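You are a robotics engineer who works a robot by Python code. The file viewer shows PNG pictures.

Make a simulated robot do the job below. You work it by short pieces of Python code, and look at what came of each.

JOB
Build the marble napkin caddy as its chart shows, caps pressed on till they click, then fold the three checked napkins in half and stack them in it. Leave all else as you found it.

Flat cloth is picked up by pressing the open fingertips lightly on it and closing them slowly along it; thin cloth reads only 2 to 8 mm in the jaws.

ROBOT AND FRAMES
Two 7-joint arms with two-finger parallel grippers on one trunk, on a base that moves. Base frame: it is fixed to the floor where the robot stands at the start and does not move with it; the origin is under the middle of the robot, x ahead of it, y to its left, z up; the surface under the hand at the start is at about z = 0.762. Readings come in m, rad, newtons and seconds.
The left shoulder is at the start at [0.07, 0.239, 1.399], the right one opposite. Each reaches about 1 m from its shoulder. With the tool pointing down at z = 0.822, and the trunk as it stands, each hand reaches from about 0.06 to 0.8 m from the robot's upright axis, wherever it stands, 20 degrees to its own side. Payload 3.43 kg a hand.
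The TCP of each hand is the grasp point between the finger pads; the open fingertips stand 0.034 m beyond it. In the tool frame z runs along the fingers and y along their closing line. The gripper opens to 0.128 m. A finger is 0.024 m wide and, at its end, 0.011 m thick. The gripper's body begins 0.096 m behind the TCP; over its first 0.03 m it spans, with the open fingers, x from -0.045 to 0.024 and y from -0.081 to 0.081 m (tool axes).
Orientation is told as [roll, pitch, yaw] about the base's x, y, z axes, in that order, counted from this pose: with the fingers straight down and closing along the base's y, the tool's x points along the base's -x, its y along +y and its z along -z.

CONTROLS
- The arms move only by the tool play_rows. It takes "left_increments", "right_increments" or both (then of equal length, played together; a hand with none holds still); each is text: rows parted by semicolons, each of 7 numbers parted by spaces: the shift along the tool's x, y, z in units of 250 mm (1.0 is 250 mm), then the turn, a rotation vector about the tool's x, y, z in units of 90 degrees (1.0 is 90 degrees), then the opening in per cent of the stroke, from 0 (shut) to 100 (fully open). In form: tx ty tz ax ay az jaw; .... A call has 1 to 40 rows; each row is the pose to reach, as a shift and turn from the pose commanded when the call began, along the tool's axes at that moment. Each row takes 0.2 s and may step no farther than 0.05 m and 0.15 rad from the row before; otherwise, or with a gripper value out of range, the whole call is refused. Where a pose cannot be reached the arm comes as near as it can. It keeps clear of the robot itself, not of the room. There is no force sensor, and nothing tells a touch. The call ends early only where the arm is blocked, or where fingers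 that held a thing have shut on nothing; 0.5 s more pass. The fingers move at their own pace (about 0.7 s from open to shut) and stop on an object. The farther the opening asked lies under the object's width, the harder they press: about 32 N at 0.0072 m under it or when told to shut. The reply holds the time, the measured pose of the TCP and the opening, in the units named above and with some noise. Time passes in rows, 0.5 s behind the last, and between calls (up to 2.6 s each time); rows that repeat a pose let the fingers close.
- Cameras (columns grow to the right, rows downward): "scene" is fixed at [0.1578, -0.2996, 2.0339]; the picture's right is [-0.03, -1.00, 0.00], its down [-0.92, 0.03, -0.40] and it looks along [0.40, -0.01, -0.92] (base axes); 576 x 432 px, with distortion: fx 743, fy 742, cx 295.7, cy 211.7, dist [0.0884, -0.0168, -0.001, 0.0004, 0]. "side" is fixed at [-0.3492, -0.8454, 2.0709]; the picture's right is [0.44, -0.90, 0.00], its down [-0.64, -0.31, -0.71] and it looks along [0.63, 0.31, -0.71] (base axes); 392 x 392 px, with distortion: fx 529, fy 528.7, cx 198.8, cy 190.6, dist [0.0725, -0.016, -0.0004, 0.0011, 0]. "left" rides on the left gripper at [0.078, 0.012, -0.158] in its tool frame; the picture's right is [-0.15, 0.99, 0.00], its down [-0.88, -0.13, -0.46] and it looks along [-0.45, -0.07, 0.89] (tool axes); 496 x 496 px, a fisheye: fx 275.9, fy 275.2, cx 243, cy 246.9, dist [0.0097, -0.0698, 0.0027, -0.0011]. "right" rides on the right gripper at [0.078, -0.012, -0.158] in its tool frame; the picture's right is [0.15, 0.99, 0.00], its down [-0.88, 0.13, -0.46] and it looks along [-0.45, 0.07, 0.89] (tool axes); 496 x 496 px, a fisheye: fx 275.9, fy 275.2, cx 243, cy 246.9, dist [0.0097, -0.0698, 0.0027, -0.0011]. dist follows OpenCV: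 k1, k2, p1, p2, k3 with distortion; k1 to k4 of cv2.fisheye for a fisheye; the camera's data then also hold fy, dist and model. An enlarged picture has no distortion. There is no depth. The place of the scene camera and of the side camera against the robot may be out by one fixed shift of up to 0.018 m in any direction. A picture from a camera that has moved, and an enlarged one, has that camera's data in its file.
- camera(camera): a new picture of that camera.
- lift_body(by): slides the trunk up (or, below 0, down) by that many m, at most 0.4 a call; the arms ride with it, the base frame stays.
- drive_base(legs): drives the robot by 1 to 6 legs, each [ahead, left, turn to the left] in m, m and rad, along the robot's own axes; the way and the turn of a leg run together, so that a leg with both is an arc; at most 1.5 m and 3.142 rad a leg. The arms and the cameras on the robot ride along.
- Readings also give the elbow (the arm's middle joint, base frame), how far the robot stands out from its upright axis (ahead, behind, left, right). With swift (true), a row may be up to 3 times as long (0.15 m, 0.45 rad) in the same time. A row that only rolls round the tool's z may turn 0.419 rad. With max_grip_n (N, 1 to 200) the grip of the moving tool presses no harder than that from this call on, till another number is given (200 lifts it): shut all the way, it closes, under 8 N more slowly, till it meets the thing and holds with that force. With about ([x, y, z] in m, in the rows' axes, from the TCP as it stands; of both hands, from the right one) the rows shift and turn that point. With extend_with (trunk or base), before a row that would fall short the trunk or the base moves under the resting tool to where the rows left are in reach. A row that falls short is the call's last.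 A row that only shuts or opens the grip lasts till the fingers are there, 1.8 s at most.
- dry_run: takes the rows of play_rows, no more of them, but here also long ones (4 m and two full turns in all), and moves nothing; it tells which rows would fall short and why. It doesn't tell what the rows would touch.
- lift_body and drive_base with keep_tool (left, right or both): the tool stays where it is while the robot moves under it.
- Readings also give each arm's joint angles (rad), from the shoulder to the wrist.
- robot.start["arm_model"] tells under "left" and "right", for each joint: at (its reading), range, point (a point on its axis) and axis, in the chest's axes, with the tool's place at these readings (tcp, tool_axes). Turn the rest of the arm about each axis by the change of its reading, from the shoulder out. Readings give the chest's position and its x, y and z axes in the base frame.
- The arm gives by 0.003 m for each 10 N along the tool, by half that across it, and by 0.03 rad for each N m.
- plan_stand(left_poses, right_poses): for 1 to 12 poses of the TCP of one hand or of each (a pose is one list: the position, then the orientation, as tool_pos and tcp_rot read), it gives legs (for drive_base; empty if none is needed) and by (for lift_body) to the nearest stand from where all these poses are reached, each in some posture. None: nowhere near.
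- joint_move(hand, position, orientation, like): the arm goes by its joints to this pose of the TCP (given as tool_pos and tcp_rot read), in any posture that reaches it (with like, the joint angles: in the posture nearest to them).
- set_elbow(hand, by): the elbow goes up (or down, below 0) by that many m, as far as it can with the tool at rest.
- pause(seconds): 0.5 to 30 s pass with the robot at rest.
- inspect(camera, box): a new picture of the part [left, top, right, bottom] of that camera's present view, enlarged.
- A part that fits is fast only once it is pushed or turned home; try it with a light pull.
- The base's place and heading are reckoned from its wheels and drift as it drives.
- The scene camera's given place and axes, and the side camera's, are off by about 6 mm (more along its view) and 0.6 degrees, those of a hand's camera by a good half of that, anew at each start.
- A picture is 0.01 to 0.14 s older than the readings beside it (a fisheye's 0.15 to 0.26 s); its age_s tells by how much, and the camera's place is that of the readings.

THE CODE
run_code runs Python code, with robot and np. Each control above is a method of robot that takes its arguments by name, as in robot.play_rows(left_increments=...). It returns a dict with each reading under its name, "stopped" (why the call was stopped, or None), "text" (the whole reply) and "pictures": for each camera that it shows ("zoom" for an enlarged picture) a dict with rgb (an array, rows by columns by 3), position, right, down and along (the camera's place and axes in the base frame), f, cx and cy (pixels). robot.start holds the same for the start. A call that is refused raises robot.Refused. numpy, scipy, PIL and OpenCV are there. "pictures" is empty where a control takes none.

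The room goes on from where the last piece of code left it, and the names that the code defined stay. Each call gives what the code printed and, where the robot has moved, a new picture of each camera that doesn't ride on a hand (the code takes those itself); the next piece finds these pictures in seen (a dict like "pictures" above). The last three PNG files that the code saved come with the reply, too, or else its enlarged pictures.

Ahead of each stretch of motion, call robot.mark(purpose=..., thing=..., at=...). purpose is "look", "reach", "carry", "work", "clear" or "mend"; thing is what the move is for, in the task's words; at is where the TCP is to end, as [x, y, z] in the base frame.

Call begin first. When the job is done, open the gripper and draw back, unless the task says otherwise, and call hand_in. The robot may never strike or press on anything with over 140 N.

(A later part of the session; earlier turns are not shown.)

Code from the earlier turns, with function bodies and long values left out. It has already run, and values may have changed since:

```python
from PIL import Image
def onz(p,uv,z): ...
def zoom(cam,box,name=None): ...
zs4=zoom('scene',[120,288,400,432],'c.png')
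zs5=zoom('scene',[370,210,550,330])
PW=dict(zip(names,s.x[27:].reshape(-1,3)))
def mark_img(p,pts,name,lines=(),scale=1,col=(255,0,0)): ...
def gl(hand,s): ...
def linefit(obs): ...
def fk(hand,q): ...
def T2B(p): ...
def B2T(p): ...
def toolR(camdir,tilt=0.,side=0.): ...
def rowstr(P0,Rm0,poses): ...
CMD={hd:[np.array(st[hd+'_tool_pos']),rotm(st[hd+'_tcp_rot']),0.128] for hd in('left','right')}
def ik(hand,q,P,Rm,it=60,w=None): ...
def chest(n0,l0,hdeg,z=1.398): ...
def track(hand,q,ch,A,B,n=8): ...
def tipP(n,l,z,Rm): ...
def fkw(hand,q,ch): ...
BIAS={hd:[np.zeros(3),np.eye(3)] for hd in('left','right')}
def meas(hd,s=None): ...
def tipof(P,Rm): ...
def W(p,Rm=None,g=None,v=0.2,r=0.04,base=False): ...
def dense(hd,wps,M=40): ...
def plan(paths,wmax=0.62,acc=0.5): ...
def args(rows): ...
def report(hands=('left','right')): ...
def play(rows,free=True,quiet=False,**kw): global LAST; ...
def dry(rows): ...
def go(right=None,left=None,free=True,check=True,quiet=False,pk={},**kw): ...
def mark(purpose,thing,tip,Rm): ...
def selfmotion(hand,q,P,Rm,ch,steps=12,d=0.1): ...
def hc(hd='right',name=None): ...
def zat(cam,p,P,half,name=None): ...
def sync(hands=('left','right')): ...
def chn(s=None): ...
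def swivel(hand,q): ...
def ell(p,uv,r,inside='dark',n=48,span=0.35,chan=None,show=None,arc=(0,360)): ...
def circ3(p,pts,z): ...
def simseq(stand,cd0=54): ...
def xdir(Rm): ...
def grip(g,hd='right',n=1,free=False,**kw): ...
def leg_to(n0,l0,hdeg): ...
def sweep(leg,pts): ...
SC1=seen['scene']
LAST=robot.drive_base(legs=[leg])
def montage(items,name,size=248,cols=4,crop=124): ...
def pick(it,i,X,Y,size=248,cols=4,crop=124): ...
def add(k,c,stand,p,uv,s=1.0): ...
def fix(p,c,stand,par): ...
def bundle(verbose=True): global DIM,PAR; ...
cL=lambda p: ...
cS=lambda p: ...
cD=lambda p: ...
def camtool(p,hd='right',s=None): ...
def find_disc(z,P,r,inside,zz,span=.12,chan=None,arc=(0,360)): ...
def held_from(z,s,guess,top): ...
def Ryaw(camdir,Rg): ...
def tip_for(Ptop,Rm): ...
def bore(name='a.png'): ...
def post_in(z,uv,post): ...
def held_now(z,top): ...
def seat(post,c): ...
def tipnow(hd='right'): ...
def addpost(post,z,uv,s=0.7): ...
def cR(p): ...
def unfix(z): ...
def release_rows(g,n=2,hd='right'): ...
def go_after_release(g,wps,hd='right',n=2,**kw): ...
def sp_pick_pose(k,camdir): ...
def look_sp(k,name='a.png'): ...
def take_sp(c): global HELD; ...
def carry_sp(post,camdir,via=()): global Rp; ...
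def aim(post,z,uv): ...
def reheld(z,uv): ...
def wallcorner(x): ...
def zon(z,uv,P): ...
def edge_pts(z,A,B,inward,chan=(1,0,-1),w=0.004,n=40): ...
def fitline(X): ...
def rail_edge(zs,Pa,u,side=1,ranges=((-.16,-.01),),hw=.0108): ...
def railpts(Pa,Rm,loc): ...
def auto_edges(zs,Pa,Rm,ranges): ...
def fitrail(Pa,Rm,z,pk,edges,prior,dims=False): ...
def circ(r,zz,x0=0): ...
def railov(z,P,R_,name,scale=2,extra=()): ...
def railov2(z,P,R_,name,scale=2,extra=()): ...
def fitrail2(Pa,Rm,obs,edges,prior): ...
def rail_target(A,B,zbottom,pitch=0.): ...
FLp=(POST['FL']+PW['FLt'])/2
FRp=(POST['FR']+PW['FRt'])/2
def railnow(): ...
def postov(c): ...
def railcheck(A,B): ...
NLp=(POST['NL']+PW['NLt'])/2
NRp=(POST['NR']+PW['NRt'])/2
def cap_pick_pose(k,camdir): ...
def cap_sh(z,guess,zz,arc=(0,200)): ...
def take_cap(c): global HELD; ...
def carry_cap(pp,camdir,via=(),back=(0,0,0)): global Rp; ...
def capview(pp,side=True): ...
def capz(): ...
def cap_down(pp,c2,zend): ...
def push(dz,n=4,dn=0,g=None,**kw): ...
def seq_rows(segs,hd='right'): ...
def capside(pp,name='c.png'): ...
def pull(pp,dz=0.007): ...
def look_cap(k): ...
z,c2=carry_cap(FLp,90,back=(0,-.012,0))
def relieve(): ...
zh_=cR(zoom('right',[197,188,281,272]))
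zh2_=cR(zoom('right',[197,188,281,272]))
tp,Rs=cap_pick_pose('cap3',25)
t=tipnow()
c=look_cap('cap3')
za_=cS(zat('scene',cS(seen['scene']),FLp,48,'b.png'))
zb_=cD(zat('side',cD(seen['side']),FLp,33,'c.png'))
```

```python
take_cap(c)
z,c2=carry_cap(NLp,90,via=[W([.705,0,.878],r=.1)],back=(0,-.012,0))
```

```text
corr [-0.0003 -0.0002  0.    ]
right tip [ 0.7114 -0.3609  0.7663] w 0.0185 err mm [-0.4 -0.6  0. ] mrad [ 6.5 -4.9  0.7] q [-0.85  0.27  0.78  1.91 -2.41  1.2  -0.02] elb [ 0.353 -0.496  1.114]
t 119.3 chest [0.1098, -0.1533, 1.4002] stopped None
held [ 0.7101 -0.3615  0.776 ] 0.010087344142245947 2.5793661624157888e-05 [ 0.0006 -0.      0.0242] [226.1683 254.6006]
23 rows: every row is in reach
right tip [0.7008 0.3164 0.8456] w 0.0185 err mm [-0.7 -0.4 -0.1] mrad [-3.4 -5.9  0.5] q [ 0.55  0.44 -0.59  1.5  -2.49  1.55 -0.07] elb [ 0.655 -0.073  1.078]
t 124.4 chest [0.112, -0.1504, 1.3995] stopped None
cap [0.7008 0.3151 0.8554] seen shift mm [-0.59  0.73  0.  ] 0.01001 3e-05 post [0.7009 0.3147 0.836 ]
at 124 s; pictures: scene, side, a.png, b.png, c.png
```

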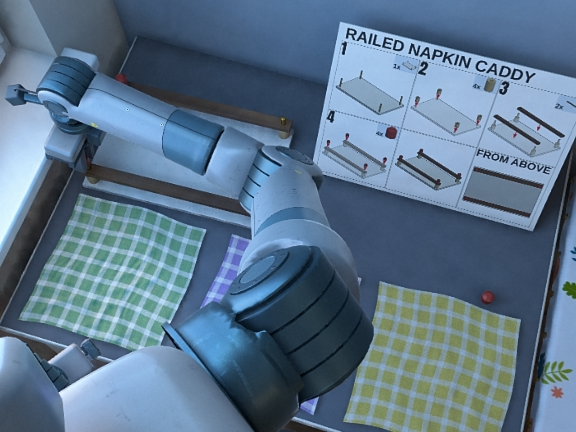

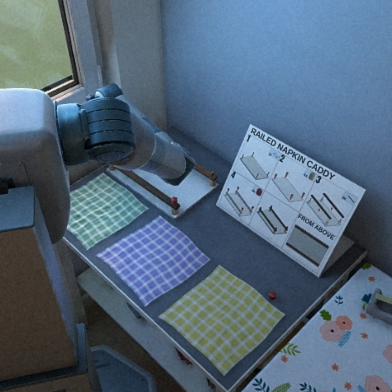

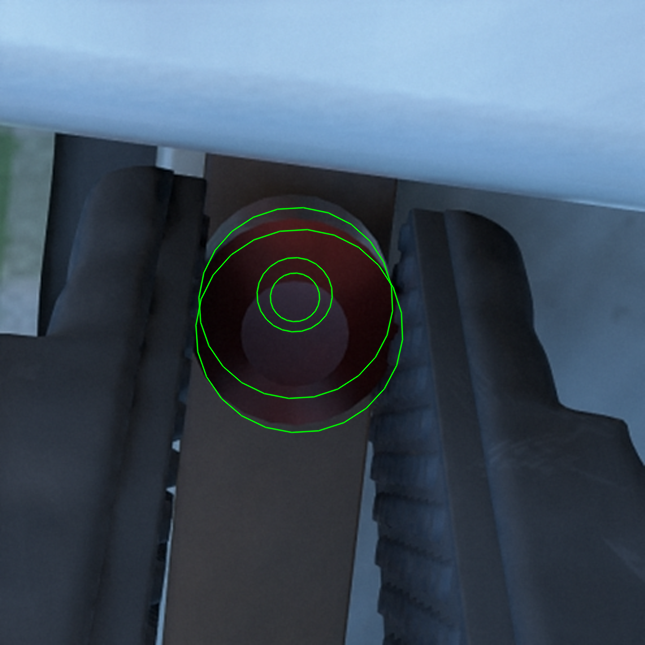

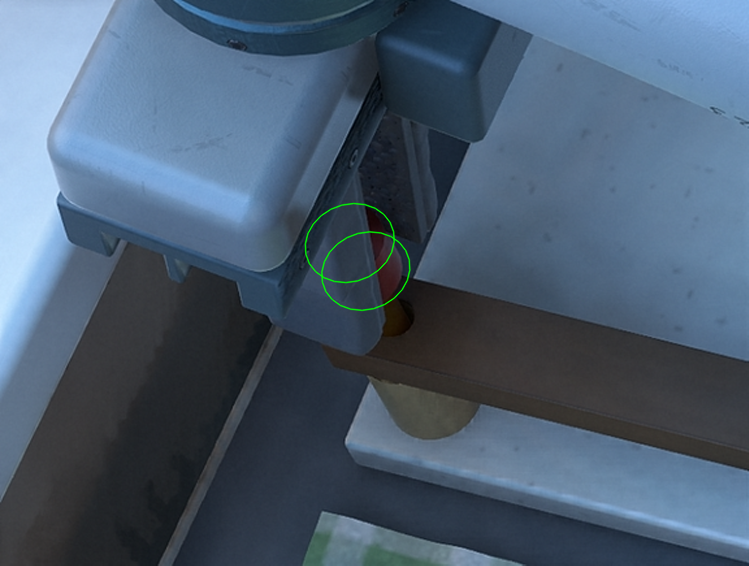

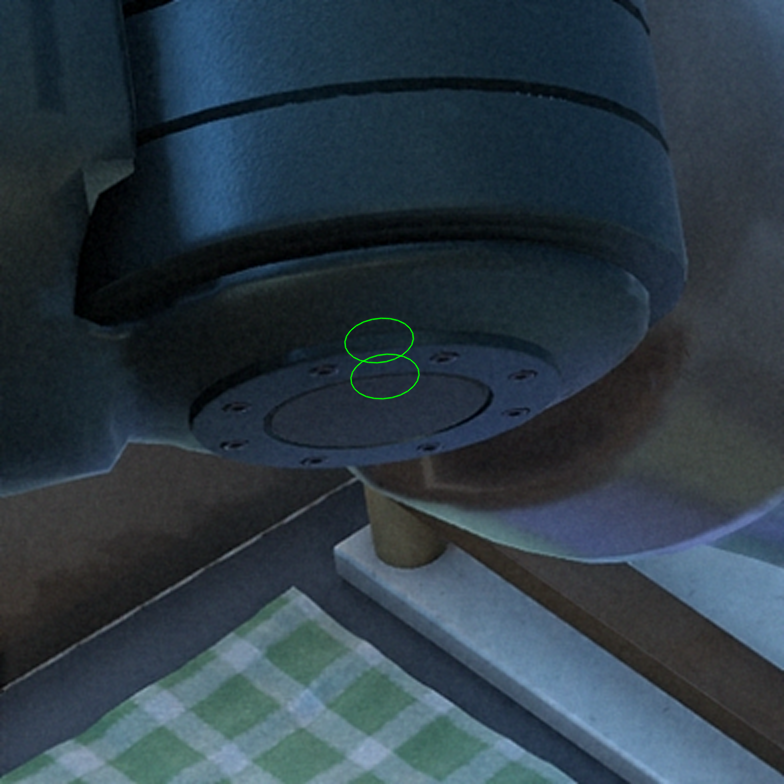

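```python
cap_down(NLp,c2,0.8130)
z,c3=capview(NLp)
```

```text
8 rows: every row is in reach
right tip [0.7011 0.3164 0.827 ] w 0.0185 err mm [-0.9  0.3  9.6] mrad [ 6.6 -2.   0.7] q [ 0.53  0.43 -0.57  1.45 -2.49  1.5  -0.1 ] elb [ 0.649 -0.075  1.072]
t 126.4 chest [0.1091, -0.1517, 1.3998] stopped None
cap bottom 0.822673739086198
cap [0.7005 0.3156 0.8367] seen shift mm [ 0.06 -0.73  0.  ] 0.01019 3e-05 post [0.7009 0.3147 0.836 ]
at 126 s; pictures: scene, side, a.png, b.png, c.png
```

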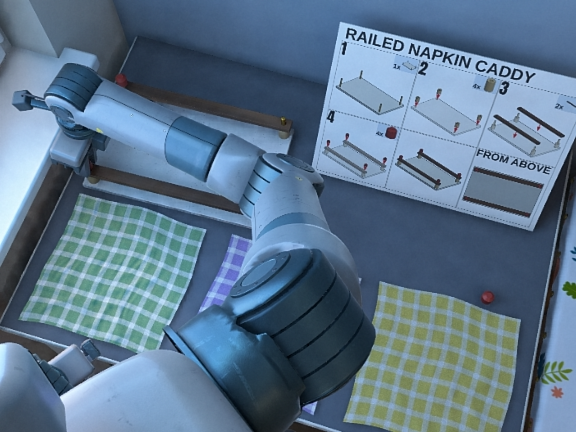

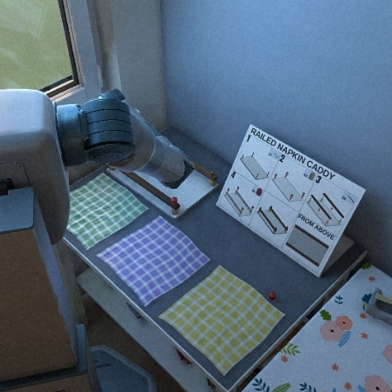

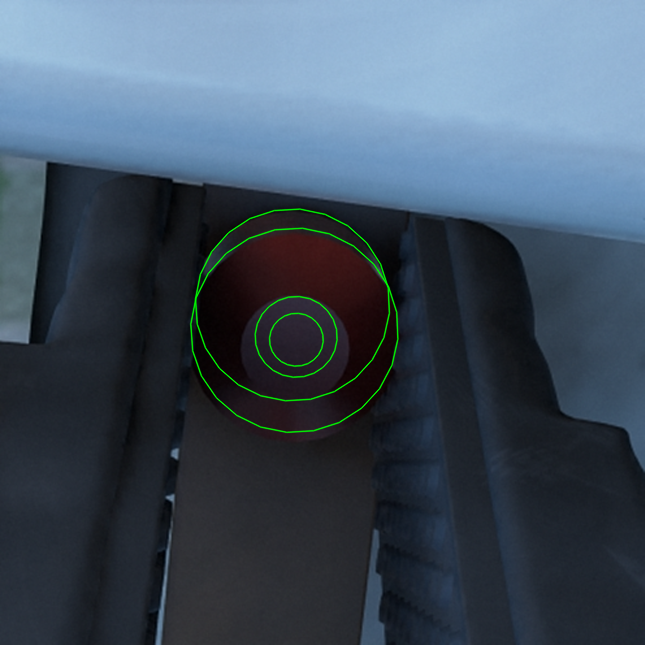

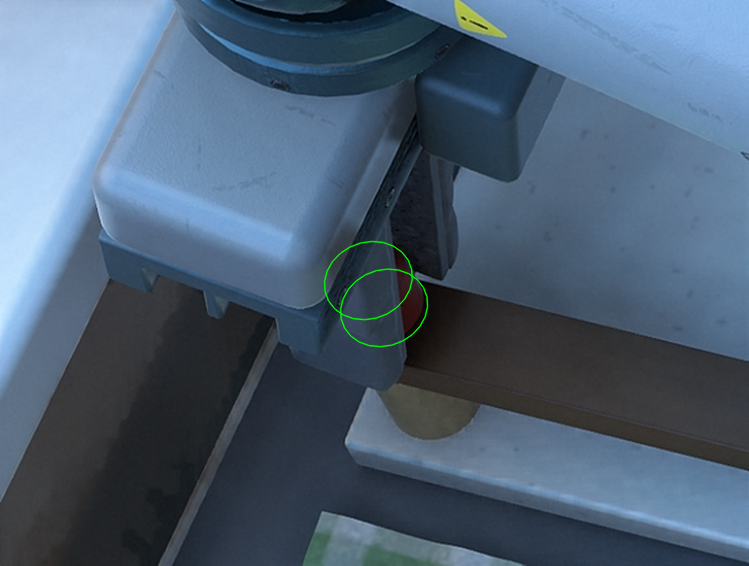

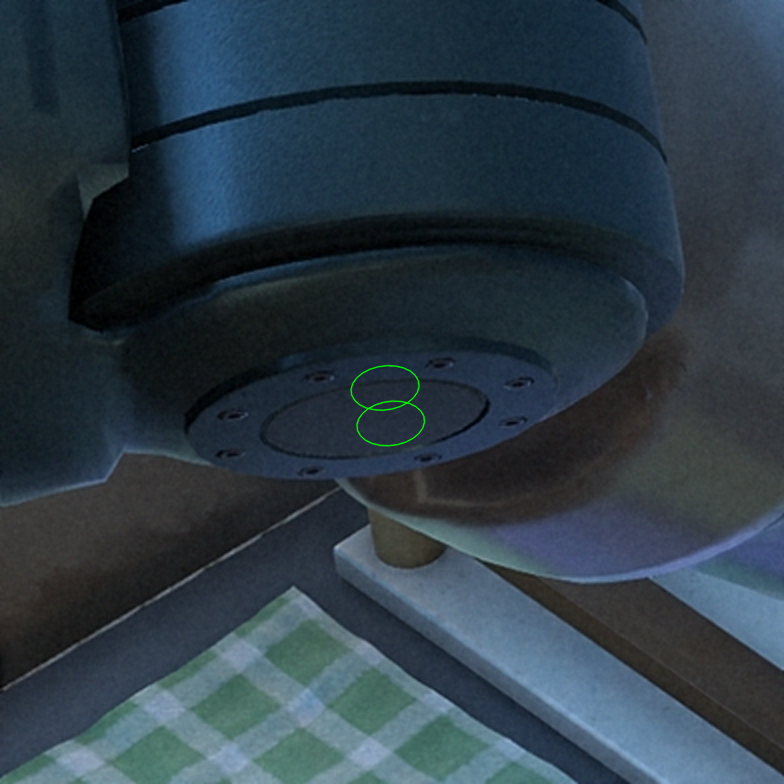

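```python
def pulltest(pp):
    relieve()
    za_=cS(zat('scene',cS(seen['scene']),pp,48));zh_=cR(zoom('right',[197,188,281,272]))
    pull(pp)
    zb_=cS(zat('scene',cS(seen['scene']),pp,48));zh2_=cR(zoom('right',[197,188,281,272]))
    Image.fromarray(np.hstack([za_['rgb'],zb_['rgb']])).save('a.png');Image.fromarray(np.hstack([zh_['rgb'],zh2_['rgb']])).save('b.png')
pulltest(NLp)
```

```text
right tip [0.7011 0.3164 0.8269] w 0.0185 err mm [-0.9  0.4  0.9] mrad [1.7 0.  2.1] q [ 0.53  0.43 -0.57  1.46 -2.49  1.51 -0.1 ] elb [ 0.65  -0.075  1.072]
t 127.0 chest [0.1115, -0.1507, 1.3992] stopped None
w 0.0191
right tip [0.7011 0.3152 0.8327] w 0.0195 err mm [-0.7 -0.7 -0.3] mrad [-1.3  2.9  2.7] q [ 0.54  0.44 -0.57  1.47 -2.48  1.52 -0.09] elb [ 0.652 -0.075  1.074]
t 128.8 chest [0.1121, -0.1506, 1.3995] stopped None
at 129 s; pictures: scene, side, a.png, b.png
```

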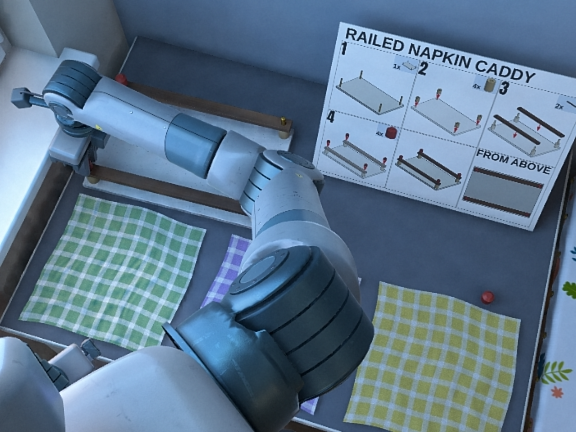

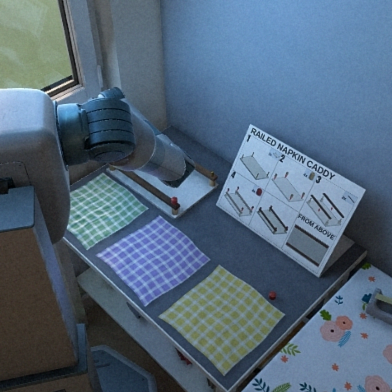

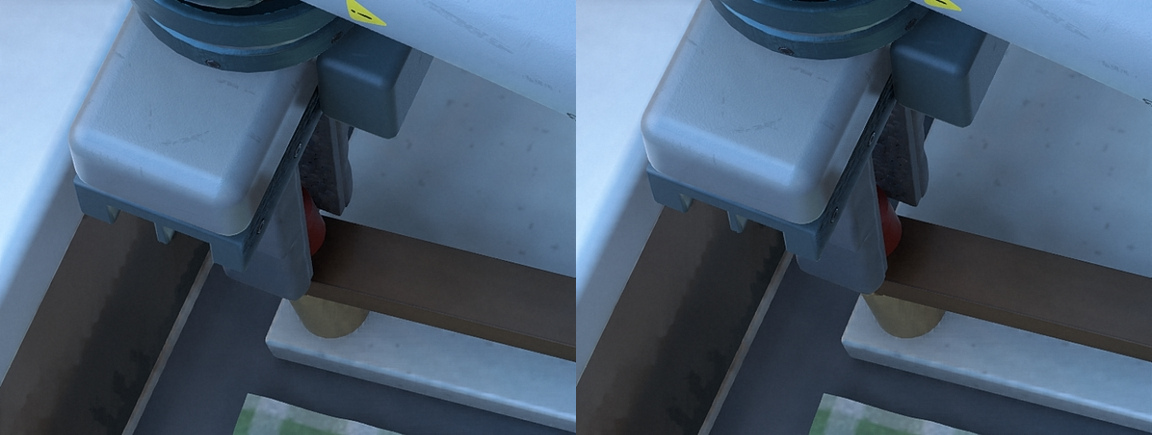

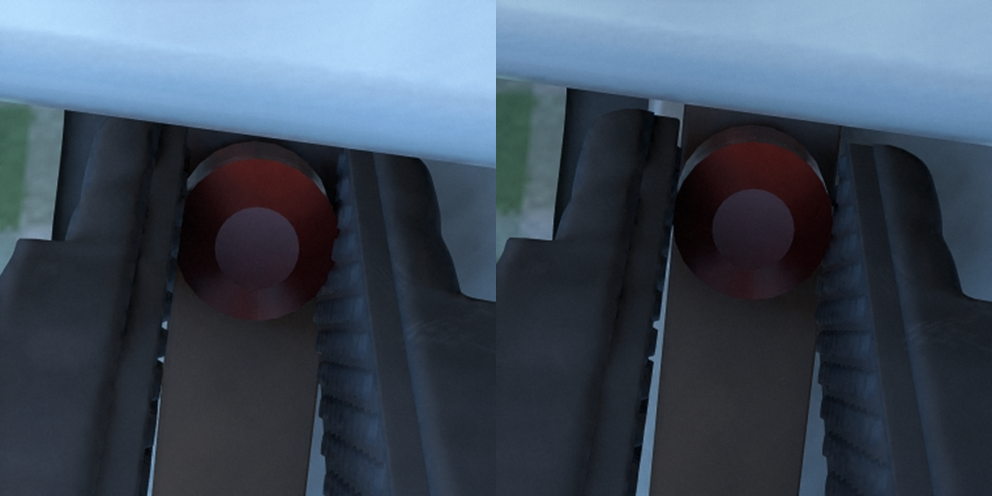

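```python
tp,Rs=cap_pick_pose('cap4',5);t=tipnow()
mark('reach','cap',tp,Rs)
go_after_release(0.036,[W(t+[0,-.012,.035],BIAS['right'][1]@CMD['right'][1],None,v=.12,r=.015),W([.705,0,.88],None,None,r=.1),W(tp+[0,0,.085],Rs,0.04,r=.04),W(tp+[0,0,.025],None,None,v=.12,r=.008),W(tp,None,None,v=.06)],n=1,max_grip_n=200)
c=look_cap('cap4')
```

```text
27 rows: every row is in reach
right tip [ 0.6994 -0.4319  0.7665] w 0.0386 err mm [-0.4 -1.  -0. ] mrad [-2.   1.3  4.7] q [-0.87  0.21  0.9   1.85 -2.41  1.21  0.16] elb [ 0.326 -0.494  1.116]
t 135.0 chest [0.1096, -0.1533, 1.3996] stopped None
[ 0.6978 -0.4324  0.776 ] 0.009978324563980555 2.2143014628009383e-05 [235.3401 251.7343]
at 135 s; pictures: scene, side, a.png
```

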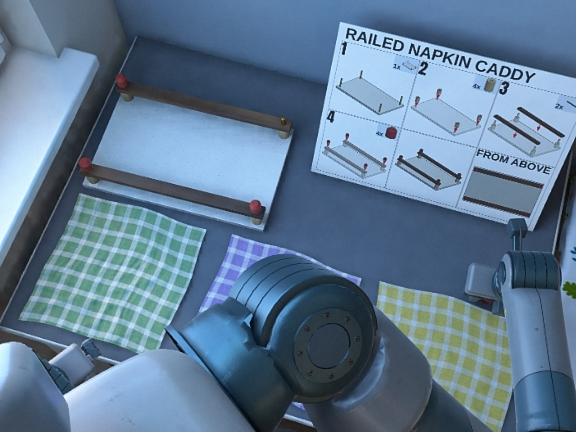

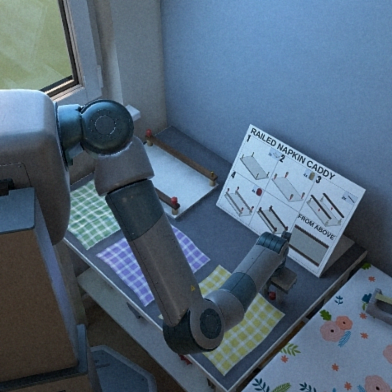

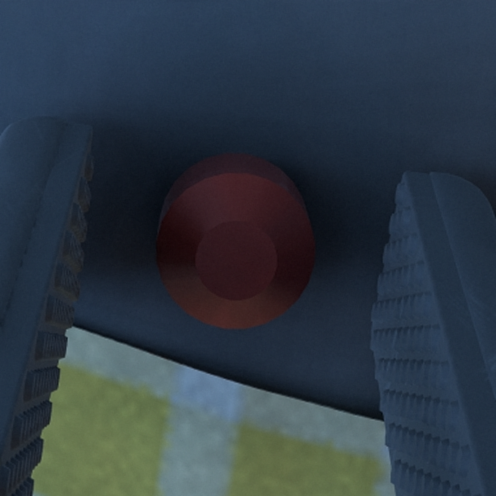

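```python
take_cap(c)
z,c2=carry_cap(FRp,20,via=[W([.82,-.07,.872],r=.06)])
```

```text
corr [-0.0009 -0.0006  0.    ]
right tip [ 0.699  -0.4328  0.7664] w 0.0188 err mm [-0.2 -1.2 -0.1] mrad [-0.4 -5.6  4.8] q [-0.87  0.2   0.9   1.85 -2.4   1.2   0.16] elb [ 0.323 -0.494  1.117]
t 135.8 chest [0.1096, -0.1534, 1.3996] stopped None
held [ 0.6967 -0.4334  0.776 ] 0.010112408098536507 2.9303469215874976e-05 [-0.0005  0.0004  0.0241] [230.8178 263.0866]
18 rows: every row is in reach
right tip [0.9015 0.0093 0.8471] w 0.0188 err mm [ 0.2 -0.8  0.9] mrad [-2.3 -1.   2.6] q [ 0.05  0.72  0.06  1.67 -2.53  1.58  0.68] elb [ 0.66  -0.288  1.083]
t 139.9 chest [0.112, -0.1522, 1.3997] stopped None
cap [0.8993 0.0081 0.8567] seen shift mm [-0.08  0.23  0.  ] 0.01007 2e-05 post [0.8986 0.0079 0.8359]
at 140 s; pictures: scene, side, a.png, b.png, c.png
```

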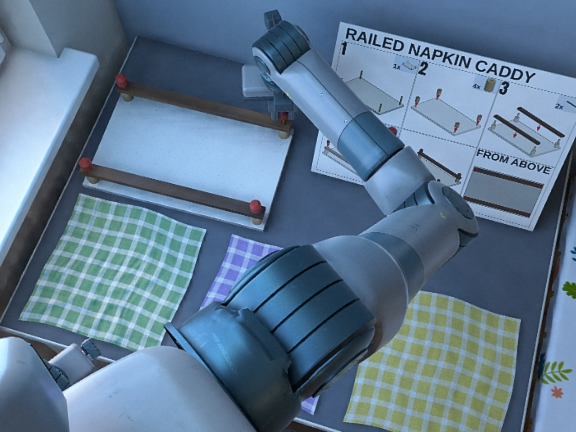

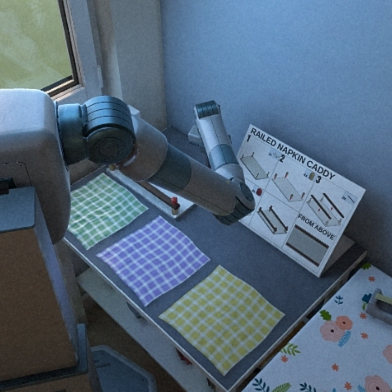

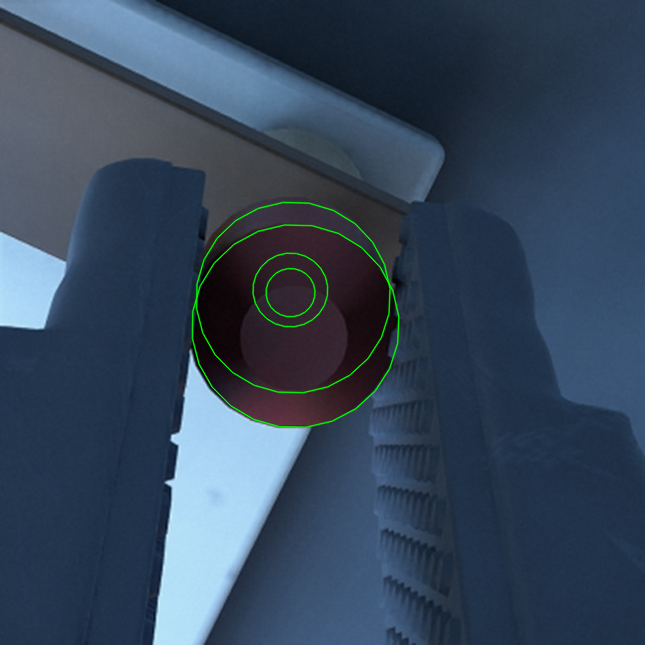

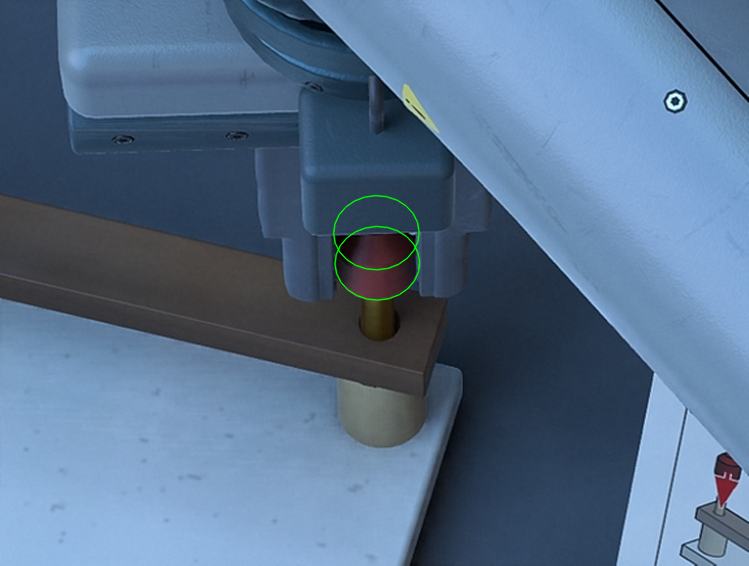

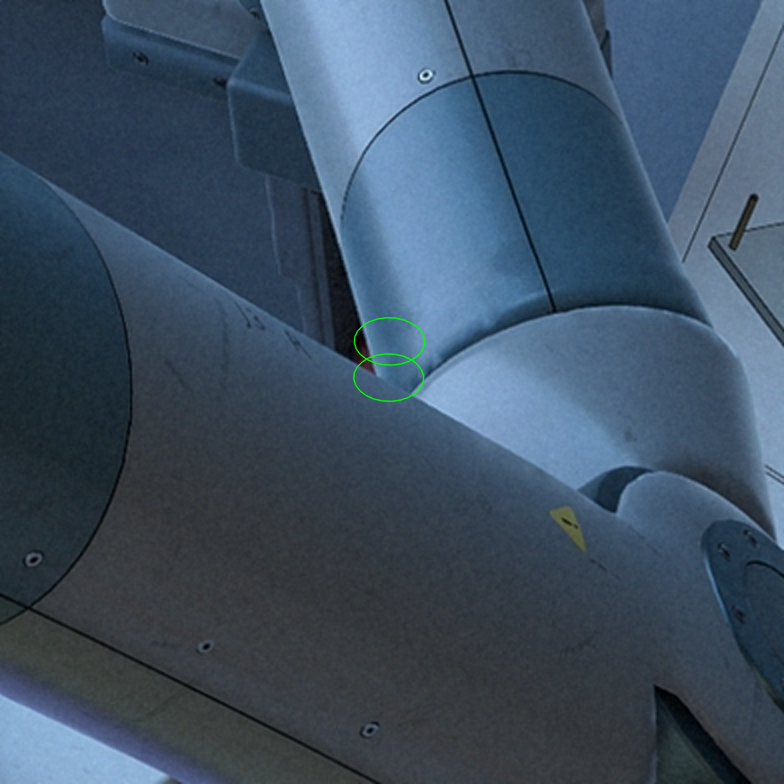

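```python
cap_down(FRp,c2,0.8130)
zq=cS(zat('scene',cS(seen['scene']),FRp,48,'c.png'))
if capz()<0.8245 and not LAST['stopped']:pulltest(FRp)
```

```text
8 rows: every row is in reach
right tip [0.9008 0.0089 0.8257] w 0.0188 err mm [-0.1 -0.8  9.1] mrad [ -1.6 -11.4  -1.9] q [ 0.05  0.71  0.03  1.62 -2.56  1.52  0.67] elb [ 0.654 -0.286  1.077]
t 141.8 chest [0.1089, -0.1523, 1.3998] stopped None
cap bottom 0.8212427224043716
right tip [0.9007 0.0088 0.8257] w 0.0188 err mm [-0.  -0.8  1.9] mrad [-3.3 -6.7  0.2] q [ 0.05  0.71  0.04  1.63 -2.55  1.53  0.67] elb [ 0.655 -0.286  1.078]
t 142.5 chest [0.1109, -0.1522, 1.3994] stopped None
w 0.0195
right tip [0.9005 0.0089 0.8308] w 0.0195 err mm [-0.  -0.8  0.1] mrad [-2.   1.3 -1.1] q [ 0.05  0.72  0.04  1.64 -2.54  1.54  0.67] elb [ 0.656 -0.287  1.08 ]
t 144.6 chest [0.1123, -0.1525, 1.3996] stopped None
at 145 s; pictures: scene, side, c.png, a.png, b.png
```

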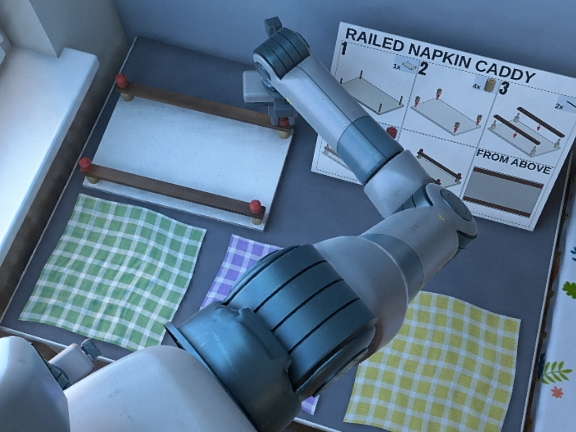

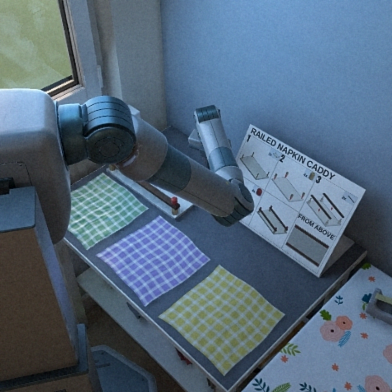

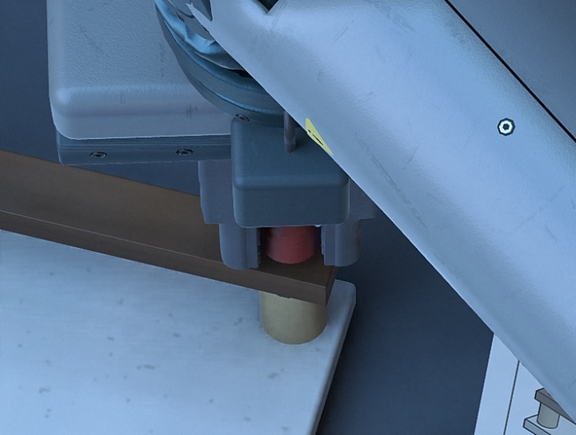

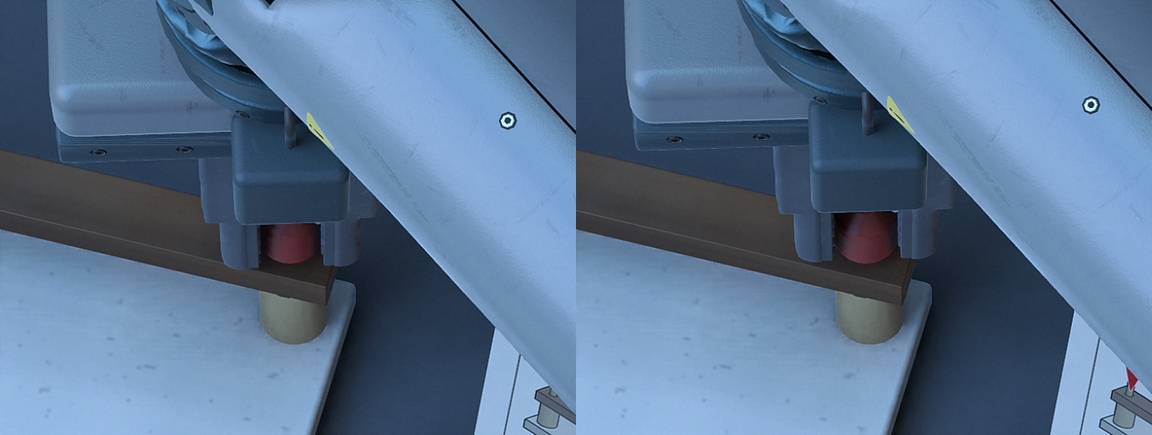

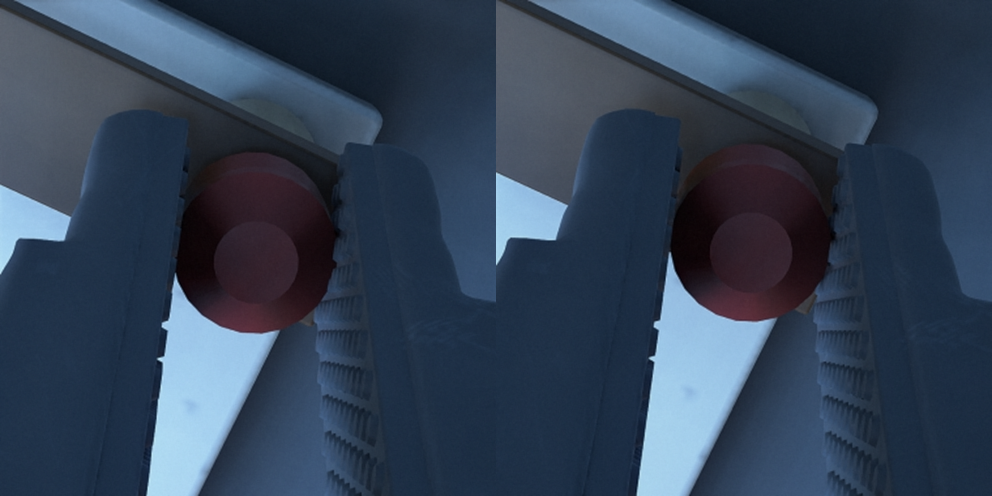

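```python
sc=cS(SC1)
NAP={'g':[PW['grNL'],PW['grNR'],PW['grFR'],PW['grFL']],'p':[PW['purNL'],PW['purNR'],PW['purFR'],onz(cS(zs4),(229.5,22),.763)],'y':[PW['yeNL'],PW['yeNR'],PW['yeFR'],onz(cS(zs5),(31,254),.763)]}
for k,v in NAP.items():
    v=B2T(v);print(k,v[:,:2].round(3).tolist(),v.mean(0).round(3),[round(float(np.linalg.norm(v[i]-v[(i+1)%4])),3) for i in range(4)])
CAD=B2T((FLp+FRp+NLp+NRp)/4);print(CAD)
def clear_left(el):
    T=B2T(el);d=np.where(T[:,1]>0.341,T[:,2]-0.926,np.hypot(0.341-T[:,1],np.maximum(T[:,2]-0.926,0)))-0.077
    return min(d.min(),(0.48-T[:,1]-0.077).min())
def simnap(stand,order='ypg',tl=-12,hw=.0975,zc=.97,verbose=False):
    ch=chest(*stand);out={}
    for hd,sg in(('left',1),('right',-1)):
        q=np.array(LAST[hd+'_joint angles']);A=fkw(hd,q,ch);els=[];worst=0;log=[]
        if hd=='right':
            c1=chn();A=fkw(hd,q,c1);B=tipP(.68,0,.9,toolR(110));q,e,el=track(hd,q,c1,A,B,6);A=fkw(hd,q,ch)
        for k in order:
            lc={'y':-.372,'p':-.08,'g':.206}[k]+sg*hw;lk=.161+sg*hw
            for nm,B in(('hov',tipP(.548,lc,.85,toolR(90))),('pin',tipP(.548,lc,.762,toolR(90))),('up',tipP(.57,lc,zc,toolR(90,0,tl*.6))),('mid',tipP(.70,lk-.02,zc,toolR(90,0,tl))),('far',tipP(.868,lk,zc-.03,toolR(92,0,tl))),('td',tipP(.865,lk,.885,toolR(92,0,tl))),('lay',tipP(.762,lk,.787,toolR(92,0,tl))),('out',tipP(.755,lk,.87,toolR(92,0,tl)))):
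                q,e,el=track(hd,q,ch,A,B,5);A=B;els.append(el);worst=max(worst,e);log.append((k,nm,q.round(2),round(e,3),B2T(el[-1]).round(2),round(clear_left(el),3) if hd=='left' else ''))
        out[hd]=(round(worst,4),round(clear_left(np.vstack(els)),3) if hd=='left' else None)
        if verbose:
            for l_ in log:print(hd[0],*l_)
    return out
for stand in((.16,-.08,10),(.16,-.15,15),(.16,-.15,5),(.16,-.1,0),(.16,-.1,20)):print(stand,simnap(stand))
```

```text
g [[0.416, 0.337], [0.418, 0.083], [0.671, 0.083], [0.668, 0.334]] [0.543 0.209 0.764] [0.253, 0.253, 0.25, 0.252]
p [[0.424, 0.049], [0.414, -0.2], [0.667, -0.213], [0.677, 0.036]] [ 0.546 -0.082  0.764] [0.25, 0.253, 0.25, 0.253]
y [[0.419, -0.249], [0.427, -0.498], [0.678, -0.495], [0.671, -0.245]] [ 0.549 -0.372  0.764] [0.249, 0.251, 0.25, 0.252]
[0.7995 0.1615 0.836 ]
(0.16, -0.08, 10) {'left': (np.float64(0.0001), np.float64(-0.156)), 'right': (np.float64(0.0), None)}
(0.16, -0.15, 15) {'left': (np.float64(0.0001), np.float64(-0.1)), 'right': (np.float64(0.0205), None)}
(0.16, -0.15, 5) {'left': (np.float64(0.0001), np.float64(-0.109)), 'right': (np.float64(0.0001), None)}
(0.16, -0.1, 0) {'left': (np.float64(0.0001), np.float64(-0.15)), 'right': (np.float64(0.0001), None)}
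(0.16, -0.1, 20) {'left': (np.float64(0.0722), np.float64(-0.13)), 'right': (np.float64(0.0209), None)}
at 145 s; pictures: none, as the robot has not moved
```

```python
simnap((.16,-.15,5),verbose=True)
```

```text
l y hov [ 0.9  -0.07 -1.64  1.63  0.91 -1.59  0.06] 0.0 [0.54 0.06 1.13] 0.107
l y pin [ 0.81 -0.08 -1.72  1.43  0.82 -1.43 -0.03] 0.0 [0.51 0.05 1.1 ] 0.26
l y up [ 1.05 -0.09 -1.55  1.83  0.95 -1.79  0.18] 0.0 [0.58 0.06 1.19] 0.263
l y mid [ 1.12  1.03 -1.44  1.95  1.1  -1.28 -0.7 ] 0.0 [0.4  0.46 1.29] -0.061
l y far [ 1.19  0.71 -1.42  1.27  1.22 -1.2  -1.04] 0.0 [0.5  0.38 1.27] -0.049
l y td [ 1.12  0.67 -1.44  1.18  1.19 -1.12 -1.06] 0.0 [0.5  0.36 1.25] 0.028
l y lay [ 0.93  0.79 -1.49  1.4   1.02 -0.96 -0.87] 0.0 [0.44 0.4  1.21] 0.004
l y out [ 1.02  0.89 -1.47  1.6   1.06 -1.11 -0.81] 0.0 [0.43 0.43 1.25] -0.025
l p hov [ 0.88  0.62 -1.58  2.09  0.88 -1.5  -0.17] 0.0 [0.47 0.34 1.17] -0.021
l p pin [ 0.78  0.58 -1.63  1.88  0.78 -1.34 -0.24] 0.0 [0.45 0.33 1.13] 0.063
l p up [ 1.03  0.64 -1.48  2.32  0.97 -1.68 -0.05] 0.0 [0.5  0.35 1.22] 0.05
l p mid [ 1.1   1.03 -1.41  1.95  1.1  -1.3  -0.7 ] 0.0 [0.4  0.46 1.29] -0.061
l p far [ 1.17  0.71 -1.39  1.27  1.2  -1.22 -1.04] 0.0 [0.5  0.38 1.27] -0.048
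l p td [ 1.1   0.67 -1.4   1.18  1.17 -1.13 -1.07] 0.0 [0.5  0.36 1.24] 0.028
l p lay [ 0.91  0.79 -1.46  1.4   1.01 -0.98 -0.88] 0.0 [0.44 0.4  1.2 ] 0.005
l p out [ 1.    0.89 -1.43  1.6   1.05 -1.12 -0.82] 0.0 [0.43 0.43 1.24] -0.025
l g hov [ 0.86  1.19 -1.51  1.95  1.07 -1.13 -0.79] 0.0 [0.32 0.49 1.28] -0.089
l g pin [ 0.76  1.08 -1.55  1.76  1.   -0.99 -0.81] 0.0 [0.33 0.47 1.23] -0.086
l g up [ 1.    1.32 -1.41  2.17  1.14 -1.24 -0.76] 0.0 [0.29 0.51 1.33] -0.109
l g mid [ 1.08  1.03 -1.38  1.95  1.09 -1.31 -0.71] 0.0 [0.4  0.46 1.29] -0.102
l g far [ 1.16  0.71 -1.36  1.27  1.19 -1.23 -1.05] 0.0 [0.5  0.38 1.27] -0.047
l g td [ 1.09  0.67 -1.38  1.18  1.16 -1.14 -1.07] 0.0 [0.5  0.36 1.24] 0.029
l g lay [ 0.89  0.79 -1.43  1.4   1.   -0.99 -0.89] 0.0 [0.44 0.4  1.2 ] 0.006
l g out [ 0.98  0.89 -1.4   1.6   1.04 -1.13 -0.83] 0.0 [0.43 0.43 1.24] -0.024
r y hov [ 0.05  0.95 -0.56  2.18 -2.34  1.58 -0.68] 0.0 [ 0.32 -0.72  1.14] 
r y pin [ 0.01  0.86 -0.62  1.97 -2.46  1.42 -0.77] 0.0 [ 0.3  -0.69  1.11] 
r y up [ 0.15  1.05 -0.43  2.42 -2.21  1.72 -0.56] 0.0 [ 0.34 -0.74  1.18] 
r y mid [ 0.95 -0.09 -1.25  1.51 -2.45  1.82 -0.14] 0.0 [ 0.59 -0.28  1.16] 
r y far [ 1.13 -0.28 -1.19  0.68 -2.39  1.41 -0.61] 0.0 [ 0.6  -0.2   1.24] 
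r y td [ 1.08 -0.34 -1.21  0.49 -2.41  1.27 -0.67] 0.0 [ 0.58 -0.18  1.23] 
r y lay [ 0.85 -0.23 -1.33  0.84 -2.55  1.29 -0.42] 0.0 [ 0.55 -0.23  1.14] 
r y out [ 0.92 -0.16 -1.29  1.11 -2.51  1.51 -0.34] 0.0 [ 0.57 -0.25  1.15] 
r p hov [ 0.61  0.43 -1.28  2.05 -2.42  1.78 -0.08] 0.0 [ 0.5  -0.51  1.07] 
r p pin [ 0.54  0.42 -1.34  1.85 -2.52  1.58 -0.17] 0.0 [ 0.47 -0.51  1.06] 
r p up [ 0.85  0.42 -1.31  2.28 -2.26  1.94  0.14] 0.0 [ 0.57 -0.5   1.14] 
r p mid [ 1.03 -0.07 -1.34  1.51 -2.35  1.76 -0.07] 0.0 [ 0.61 -0.29  1.19] 
r p far [ 1.16 -0.27 -1.29  0.68 -2.29  1.38 -0.58] 0.0 [ 0.61 -0.2   1.25] 
r p td [ 1.11 -0.33 -1.31  0.49 -2.31  1.25 -0.65] 0.0 [ 0.59 -0.18  1.23] 
r p lay [ 0.9  -0.22 -1.43  0.84 -2.45  1.26 -0.37] 0.0 [ 0.56 -0.23  1.15] 
r p out [ 0.97 -0.15 -1.39  1.11 -2.41  1.47 -0.28] 0.0 [ 0.59 -0.26  1.17] 
r g hov [ 0.78 -0.23 -1.44  1.36 -2.39  1.67  0.  ] 0.0 [ 0.53 -0.23  1.11] 
r g pin [ 0.7  -0.25 -1.5   1.13 -2.45  1.47 -0.08] 0.0 [ 0.5  -0.22  1.09] 
r g up [ 0.91 -0.25 -1.37  1.57 -2.37  1.89  0.11] 0.0 [ 0.56 -0.22  1.16] 
r g mid [ 1.01 -0.07 -1.32  1.51 -2.37  1.77 -0.08] 0.0 [ 0.6  -0.29  1.18] 
r g far [ 1.15 -0.27 -1.27  0.68 -2.31  1.38 -0.59] 0.0 [ 0.61 -0.2   1.24] 
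r g td [ 1.1  -0.34 -1.29  0.49 -2.33  1.25 -0.65] 0.0 [ 0.59 -0.18  1.23] 
r g lay [ 0.89 -0.22 -1.41  0.84 -2.47  1.27 -0.38] 0.0 [ 0.56 -0.23  1.14] 
r g out [ 0.96 -0.15 -1.37  1.11 -2.44  1.48 -0.29] 0.0 [ 0.58 -0.26  1.16]
at 145 s; pictures: none, as the robot has not moved
```

```python
def set_el(hd,q,pose,ch,dz):
    z0=(ch[0]+ch[1]@fk(hd,q)[2][3])[2];qq=q.copy();Pl=ch[1].T@(pose[0]-ch[0]);Rl=ch[1].T@pose[1]
    for k in range(40):
        p,Rc,pts,axs=fk(hd,qq);z=(ch[0]+ch[1]@pts[3])[2];e=z0+dz-z
        if abs(e)<5e-4:break
        J=np.vstack([np.cross(axs,p-pts).T,axs.T]);nv=np.linalg.svd(J)[2][-1];g=(np.cross(axs[:3],pts[3]-pts[:3])[:,2]*nv[:3]).sum()
        if abs(g)<0.01:break
        qq,_=ik(hd,qq+nv*np.clip(e/g,-.12,.12),Pl,Rl)
    return qq
def simleft(stand,dz,hd='left',order='yg',tl=-12,hw=.0975,zc=.965,verbose=False):
    ch=chest(*stand);sg=1 if hd=='left' else -1
    q=np.array(LAST[hd+'_joint angles']);A=fkw(hd,q,ch);els=[];worst=0;first=True;qs=[]
    if hd=='right':
        c1=chn();A=fkw(hd,q,c1);B=tipP(.68,0,.9,toolR(110));q,e,el=track(hd,q,c1,A,B,6);A=fkw(hd,q,ch)
    for k in order:
        lc={'y':-.372,'p':-.08,'g':.206}[k]+sg*hw;lk=.161+sg*hw
        for nm,B in(('hov',tipP(.548,lc,.82,toolR(90))),('pin',tipP(.548,lc,.762,toolR(90))),('up',tipP(.58,lc-(.03 if k=='g' else 0),zc,toolR(90,0,tl))),('mid',tipP(.70,lk-.02,zc,toolR(90,0,tl))),('far',tipP(.868,lk,zc-.04,toolR(92,0,tl))),('td',tipP(.865,lk,.885,toolR(92,0,tl))),('lay',tipP(.762,lk,.787,toolR(92,0,tl))),('out',tipP(.755,lk,.86,toolR(92,0,tl)))):
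            q,e,el=track(hd,q,ch,A,B,4);A=B;els.append(el);worst=max(worst,e);qs.append(q)
            if first and dz:q=set_el(hd,q,B,ch,dz)
            first=False
            if verbose:print(hd[0],k,nm,q.round(2),round(e,3),B2T(el[-1]).round(2),round(clear_left(el),3))
    qs=np.array(qs);return round(float(worst),4),round(float(clear_left(np.vstack(els))),3),qs[:,1].min().round(2),qs[:,3].min().round(2),np.abs(qs[:,5]).max().round(2)
for stand in((.16,-.15,8),(.16,-.10,8),(.16,-.10,0),(.16,-.13,14),(.16,-.05,0)):
    print(stand,'R',simleft(stand,0,'right',order='y'))
    for dz in(-.03,-.05,-.07):print('   ',dz,simleft(stand,dz))
```

```text
(0.16, -0.15, 8) R (0.0001, 0.538, np.float64(-0.23), np.float64(0.65), np.float64(1.78))
    -0.03 (0.0001, -0.1, np.float64(-0.14), np.float64(1.12), np.float64(1.88))
    -0.05 (0.0001, -0.095, np.float64(-0.15), np.float64(1.12), np.float64(1.95))
    -0.07 (0.0001, -0.098, np.float64(-0.14), np.float64(1.12), np.float64(1.91))
(0.16, -0.1, 8) R (0.0001, 0.535, np.float64(-0.08), np.float64(0.9), np.float64(1.86))
    -0.03 (0.0001, -0.133, np.float64(-0.25), np.float64(1.18), np.float64(1.87))
    -0.05 (0.0001, -0.131, np.float64(-0.27), np.float64(1.18), np.float64(1.95))
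    -0.07 (0.0001, -0.131, np.float64(-0.26), np.float64(1.18), np.float64(1.89))
(0.16, -0.1, 0) R (0.0001, 0.516, np.float64(-0.31), np.float64(0.61), np.float64(1.83))
    -0.03 (0.0001, -0.141, np.float64(-0.13), np.float64(1.33), np.float64(1.9))
    -0.05 (0.0001, -0.141, np.float64(-0.15), np.float64(1.33), np.float64(1.98))
    -0.07 (0.0001, -0.141, np.float64(-0.14), np.float64(1.33), np.float64(1.92))
(0.16, -0.13, 14) R (0.0001, 0.543, np.float64(0.0), np.float64(0.95), np.float64(1.87))
    -0.03 (0.0001, -0.105, np.float64(-0.27), np.float64(1.01), np.float64(1.85))
    -0.05 (0.0001, -0.095, np.float64(-0.28), np.float64(1.01), np.float64(1.93))
    -0.07 (0.0001, -0.102, np.float64(-0.27), np.float64(1.01), np.float64(1.88))
(0.16, -0.05, 0) R (0.0, 0.52, np.float64(-0.15), np.float64(0.86), np.float64(1.83))
    -0.03 (0.0001, -0.169, np.float64(-0.25), np.float64(1.18), np.float64(1.89))
    -0.05 (0.0001, -0.169, np.float64(-0.27), np.float64(1.18), np.float64(1.96))
    -0.07 (0.0001, -0.168, np.float64(-0.28), np.float64(1.18), np.float64(1.9))
at 145 s; pictures: none, as the robot has not moved
```

```python
NC={k:B2T(v).mean(0) for k,v in NAP.items()}
def simplan(hd,SY,SC,dz,tc=-28,tl=-12,hw=.0975,verbose=False,dz2=0):
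    sg=1 if hd=='left' else -1;q=np.array(LAST[hd+'_joint angles']);els=[];worst=0;qs=[]
    if hd=='right':
        c1=chn();A=fkw(hd,q,c1);B=tipP(.66,.05,.9,toolR(130));q,e,el=track(hd,q,c1,A,B,6)
    ch=chest(*SY);A=fkw(hd,q,ch)
    if verbose:print('after drive',B2T(A[0]))
    if dz:q=set_el(hd,q,A,ch,dz)
    for k in 'ypg':
        lc=NC[k][1]+sg*hw;lk=.161+sg*hw
        seq=[('hov',tipP(.548,lc,.81,toolR(90))),('pin',tipP(.548,lc,.762,toolR(90))),('up',tipP(.58,lc-(.03 if k=='g' else 0),.92,toolR(90,0,tc)))]
        seq+=[('mid',tipP(.70,lk-.01,.955,toolR(90,0,tc))),('far',tipP(.868,lk,.93,toolR(92,0,tl-6))),('td',tipP(.865,lk,.885,toolR(92,0,tl-3))),('lay',tipP(.762,lk,.787,toolR(92,0,tl))),('out',tipP(.75,lk,.86,toolR(92,0,tl)))]
        for nm,B in seq:
            q,e,el=track(hd,q,ch,A,B,4);A=B;els.append(el);worst=max(worst,e);qs.append(q)
            if verbose:print(hd[0],k,nm,q.round(2),round(e,3),B2T(el[-1]).round(2),round(clear_left(el),3))
            if k=='y' and nm=='up':
                ch=chest(*SC);A=fkw(hd,q,ch)
                if verbose:print('after drive',B2T(A[0]))
                if dz2:q=set_el(hd,q,A,ch,dz2)
    qs=np.array(qs);return round(float(worst),4),round(float(clear_left(np.vstack(els))),3),float(qs[:,1].min().round(2)),float(qs[:,3].min().round(2)),float(np.abs(qs[:,5]).max().round(2))
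for SY in((.15,-.2,-10),):
  for SC in((.16,-.12,8),(.16,-.15,14),(.16,-.08,4)):
    print(SC,'R',simplan('right',SY,SC,0))
    for dz in(0,-.025,-.04):print('   ',dz,simplan('left',SY,SC,dz))
simplan('left',(.15,-.2,-10),(.16,-.12,8),-.04,verbose=True)
```

```text
(0.16, -0.12, 8) R (0.0001, 0.51, -0.13, 0.89, 1.87)
    0 (0.0001, -0.131, 0.22, 1.22, 1.9)
    -0.025 (0.0001, -0.132, 0.23, 1.22, 1.97)
    -0.04 (0.0001, -0.132, 0.23, 1.22, 1.93)
(0.16, -0.15, 14) R (0.0001, 0.51, -0.1, 0.94, 1.91)
    0 (0.0001, -0.105, 0.22, 1.05, 1.9)
    -0.025 (0.0001, -0.105, 0.23, 1.05, 1.97)
    -0.04 (0.0001, -0.106, 0.23, 1.05, 1.93)
(0.16, -0.08, 4) R (0.0001, 0.509, -0.12, 0.93, 1.87)
    0 (0.0001, -0.157, 0.22, 1.33, 1.9)
    -0.025 (0.0001, -0.16, 0.23, 1.33, 1.97)
    -0.04 (0.0001, -0.159, 0.23, 1.33, 1.93)
after drive [ 0.4981 -0.2492  0.8783]
l y hov [ 0.58  0.26 -1.28  1.82  0.64 -1.73 -0.06] 0.0 [0.51 0.06 1.05] 0.19
l y pin [ 0.55  0.25 -1.31  1.71  0.59 -1.62 -0.1 ] 0.0 [0.49 0.06 1.04] 0.228
l y up [ 0.89  0.23 -1.67  2.14  0.43 -1.93  0.39] 0.0 [0.59 0.03 1.13] 0.227
after drive [ 0.5768 -0.063   0.95  ]
l y mid [ 1.18  1.01 -1.68  2.08  0.69 -1.07 -0.39] 0.0 [0.38 0.5  1.3 ] -0.099
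l y far [ 1.29  0.65 -1.68  1.34  1.2  -1.01 -0.85] 0.0 [0.5  0.41 1.3 ] -0.083
l y td [ 1.24  0.59 -1.69  1.22  1.24 -0.98 -0.92] 0.0 [0.51 0.39 1.27] 0.001
l y lay [ 1.09  0.68 -1.76  1.38  1.08 -0.89 -0.75] 0.0 [0.47 0.41 1.23] -0.01
l y out [ 1.19  0.78 -1.74  1.59  1.09 -1.01 -0.69] 0.0 [0.45 0.44 1.27] -0.041
l p hov [ 1.    0.46 -1.82  1.95  0.9  -1.33 -0.08] 0.0 [0.5  0.34 1.18] -0.029
l p pin [ 0.94  0.44 -1.85  1.83  0.85 -1.26 -0.12] 0.0 [0.49 0.32 1.16] 0.07
l p up [ 1.05  0.5  -1.86  2.33  0.39 -1.63  0.21] 0.0 [0.5  0.35 1.19] 0.054
l p mid [ 1.32  1.   -1.87  2.08  0.68 -1.01 -0.3 ] 0.0 [0.39 0.5  1.32] -0.098
l p far [ 1.39  0.63 -1.87  1.34  1.28 -0.91 -0.81] 0.0 [0.51 0.4  1.33] -0.08
l p td [ 1.33  0.58 -1.87  1.22  1.34 -0.89 -0.89] 0.0 [0.52 0.38 1.3 ] 0.005
l p lay [ 1.2   0.66 -1.95  1.38  1.14 -0.79 -0.68] 0.0 [0.48 0.41 1.26] -0.005
l p out [ 1.31  0.75 -1.94  1.59  1.14 -0.91 -0.63] 0.0 [0.47 0.44 1.3 ] -0.036
l g hov [ 1.22  1.   -2.06  1.88  1.07 -0.92 -0.61] 0.0 [0.38 0.5  1.3 ] -0.099
l g pin [ 1.14  0.94 -2.07  1.76  1.03 -0.84 -0.61] 0.0 [0.39 0.49 1.27] -0.095
l g up [ 1.17  1.2  -1.94  2.29  0.39 -0.99 -0.19] 0.0 [0.3  0.53 1.32] -0.132
l g mid [ 1.33  0.99 -1.88  2.08  0.68 -1.   -0.3 ] 0.0 [0.39 0.5  1.33] -0.125
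l g far [ 1.4   0.63 -1.88  1.34  1.29 -0.9  -0.81] 0.0 [0.51 0.4  1.33] -0.08
l g td [ 1.34  0.58 -1.88  1.22  1.34 -0.88 -0.89] 0.0 [0.52 0.38 1.3 ] 0.005
l g lay [ 1.2   0.65 -1.96  1.38  1.15 -0.79 -0.68] 0.0 [0.49 0.41 1.26] -0.005
l g out [ 1.32  0.75 -1.95  1.59  1.15 -0.9  -0.62] 0.0 [0.47 0.44 1.3 ] -0.036
at 145 s; pictures: none, as the robot has not moved
```

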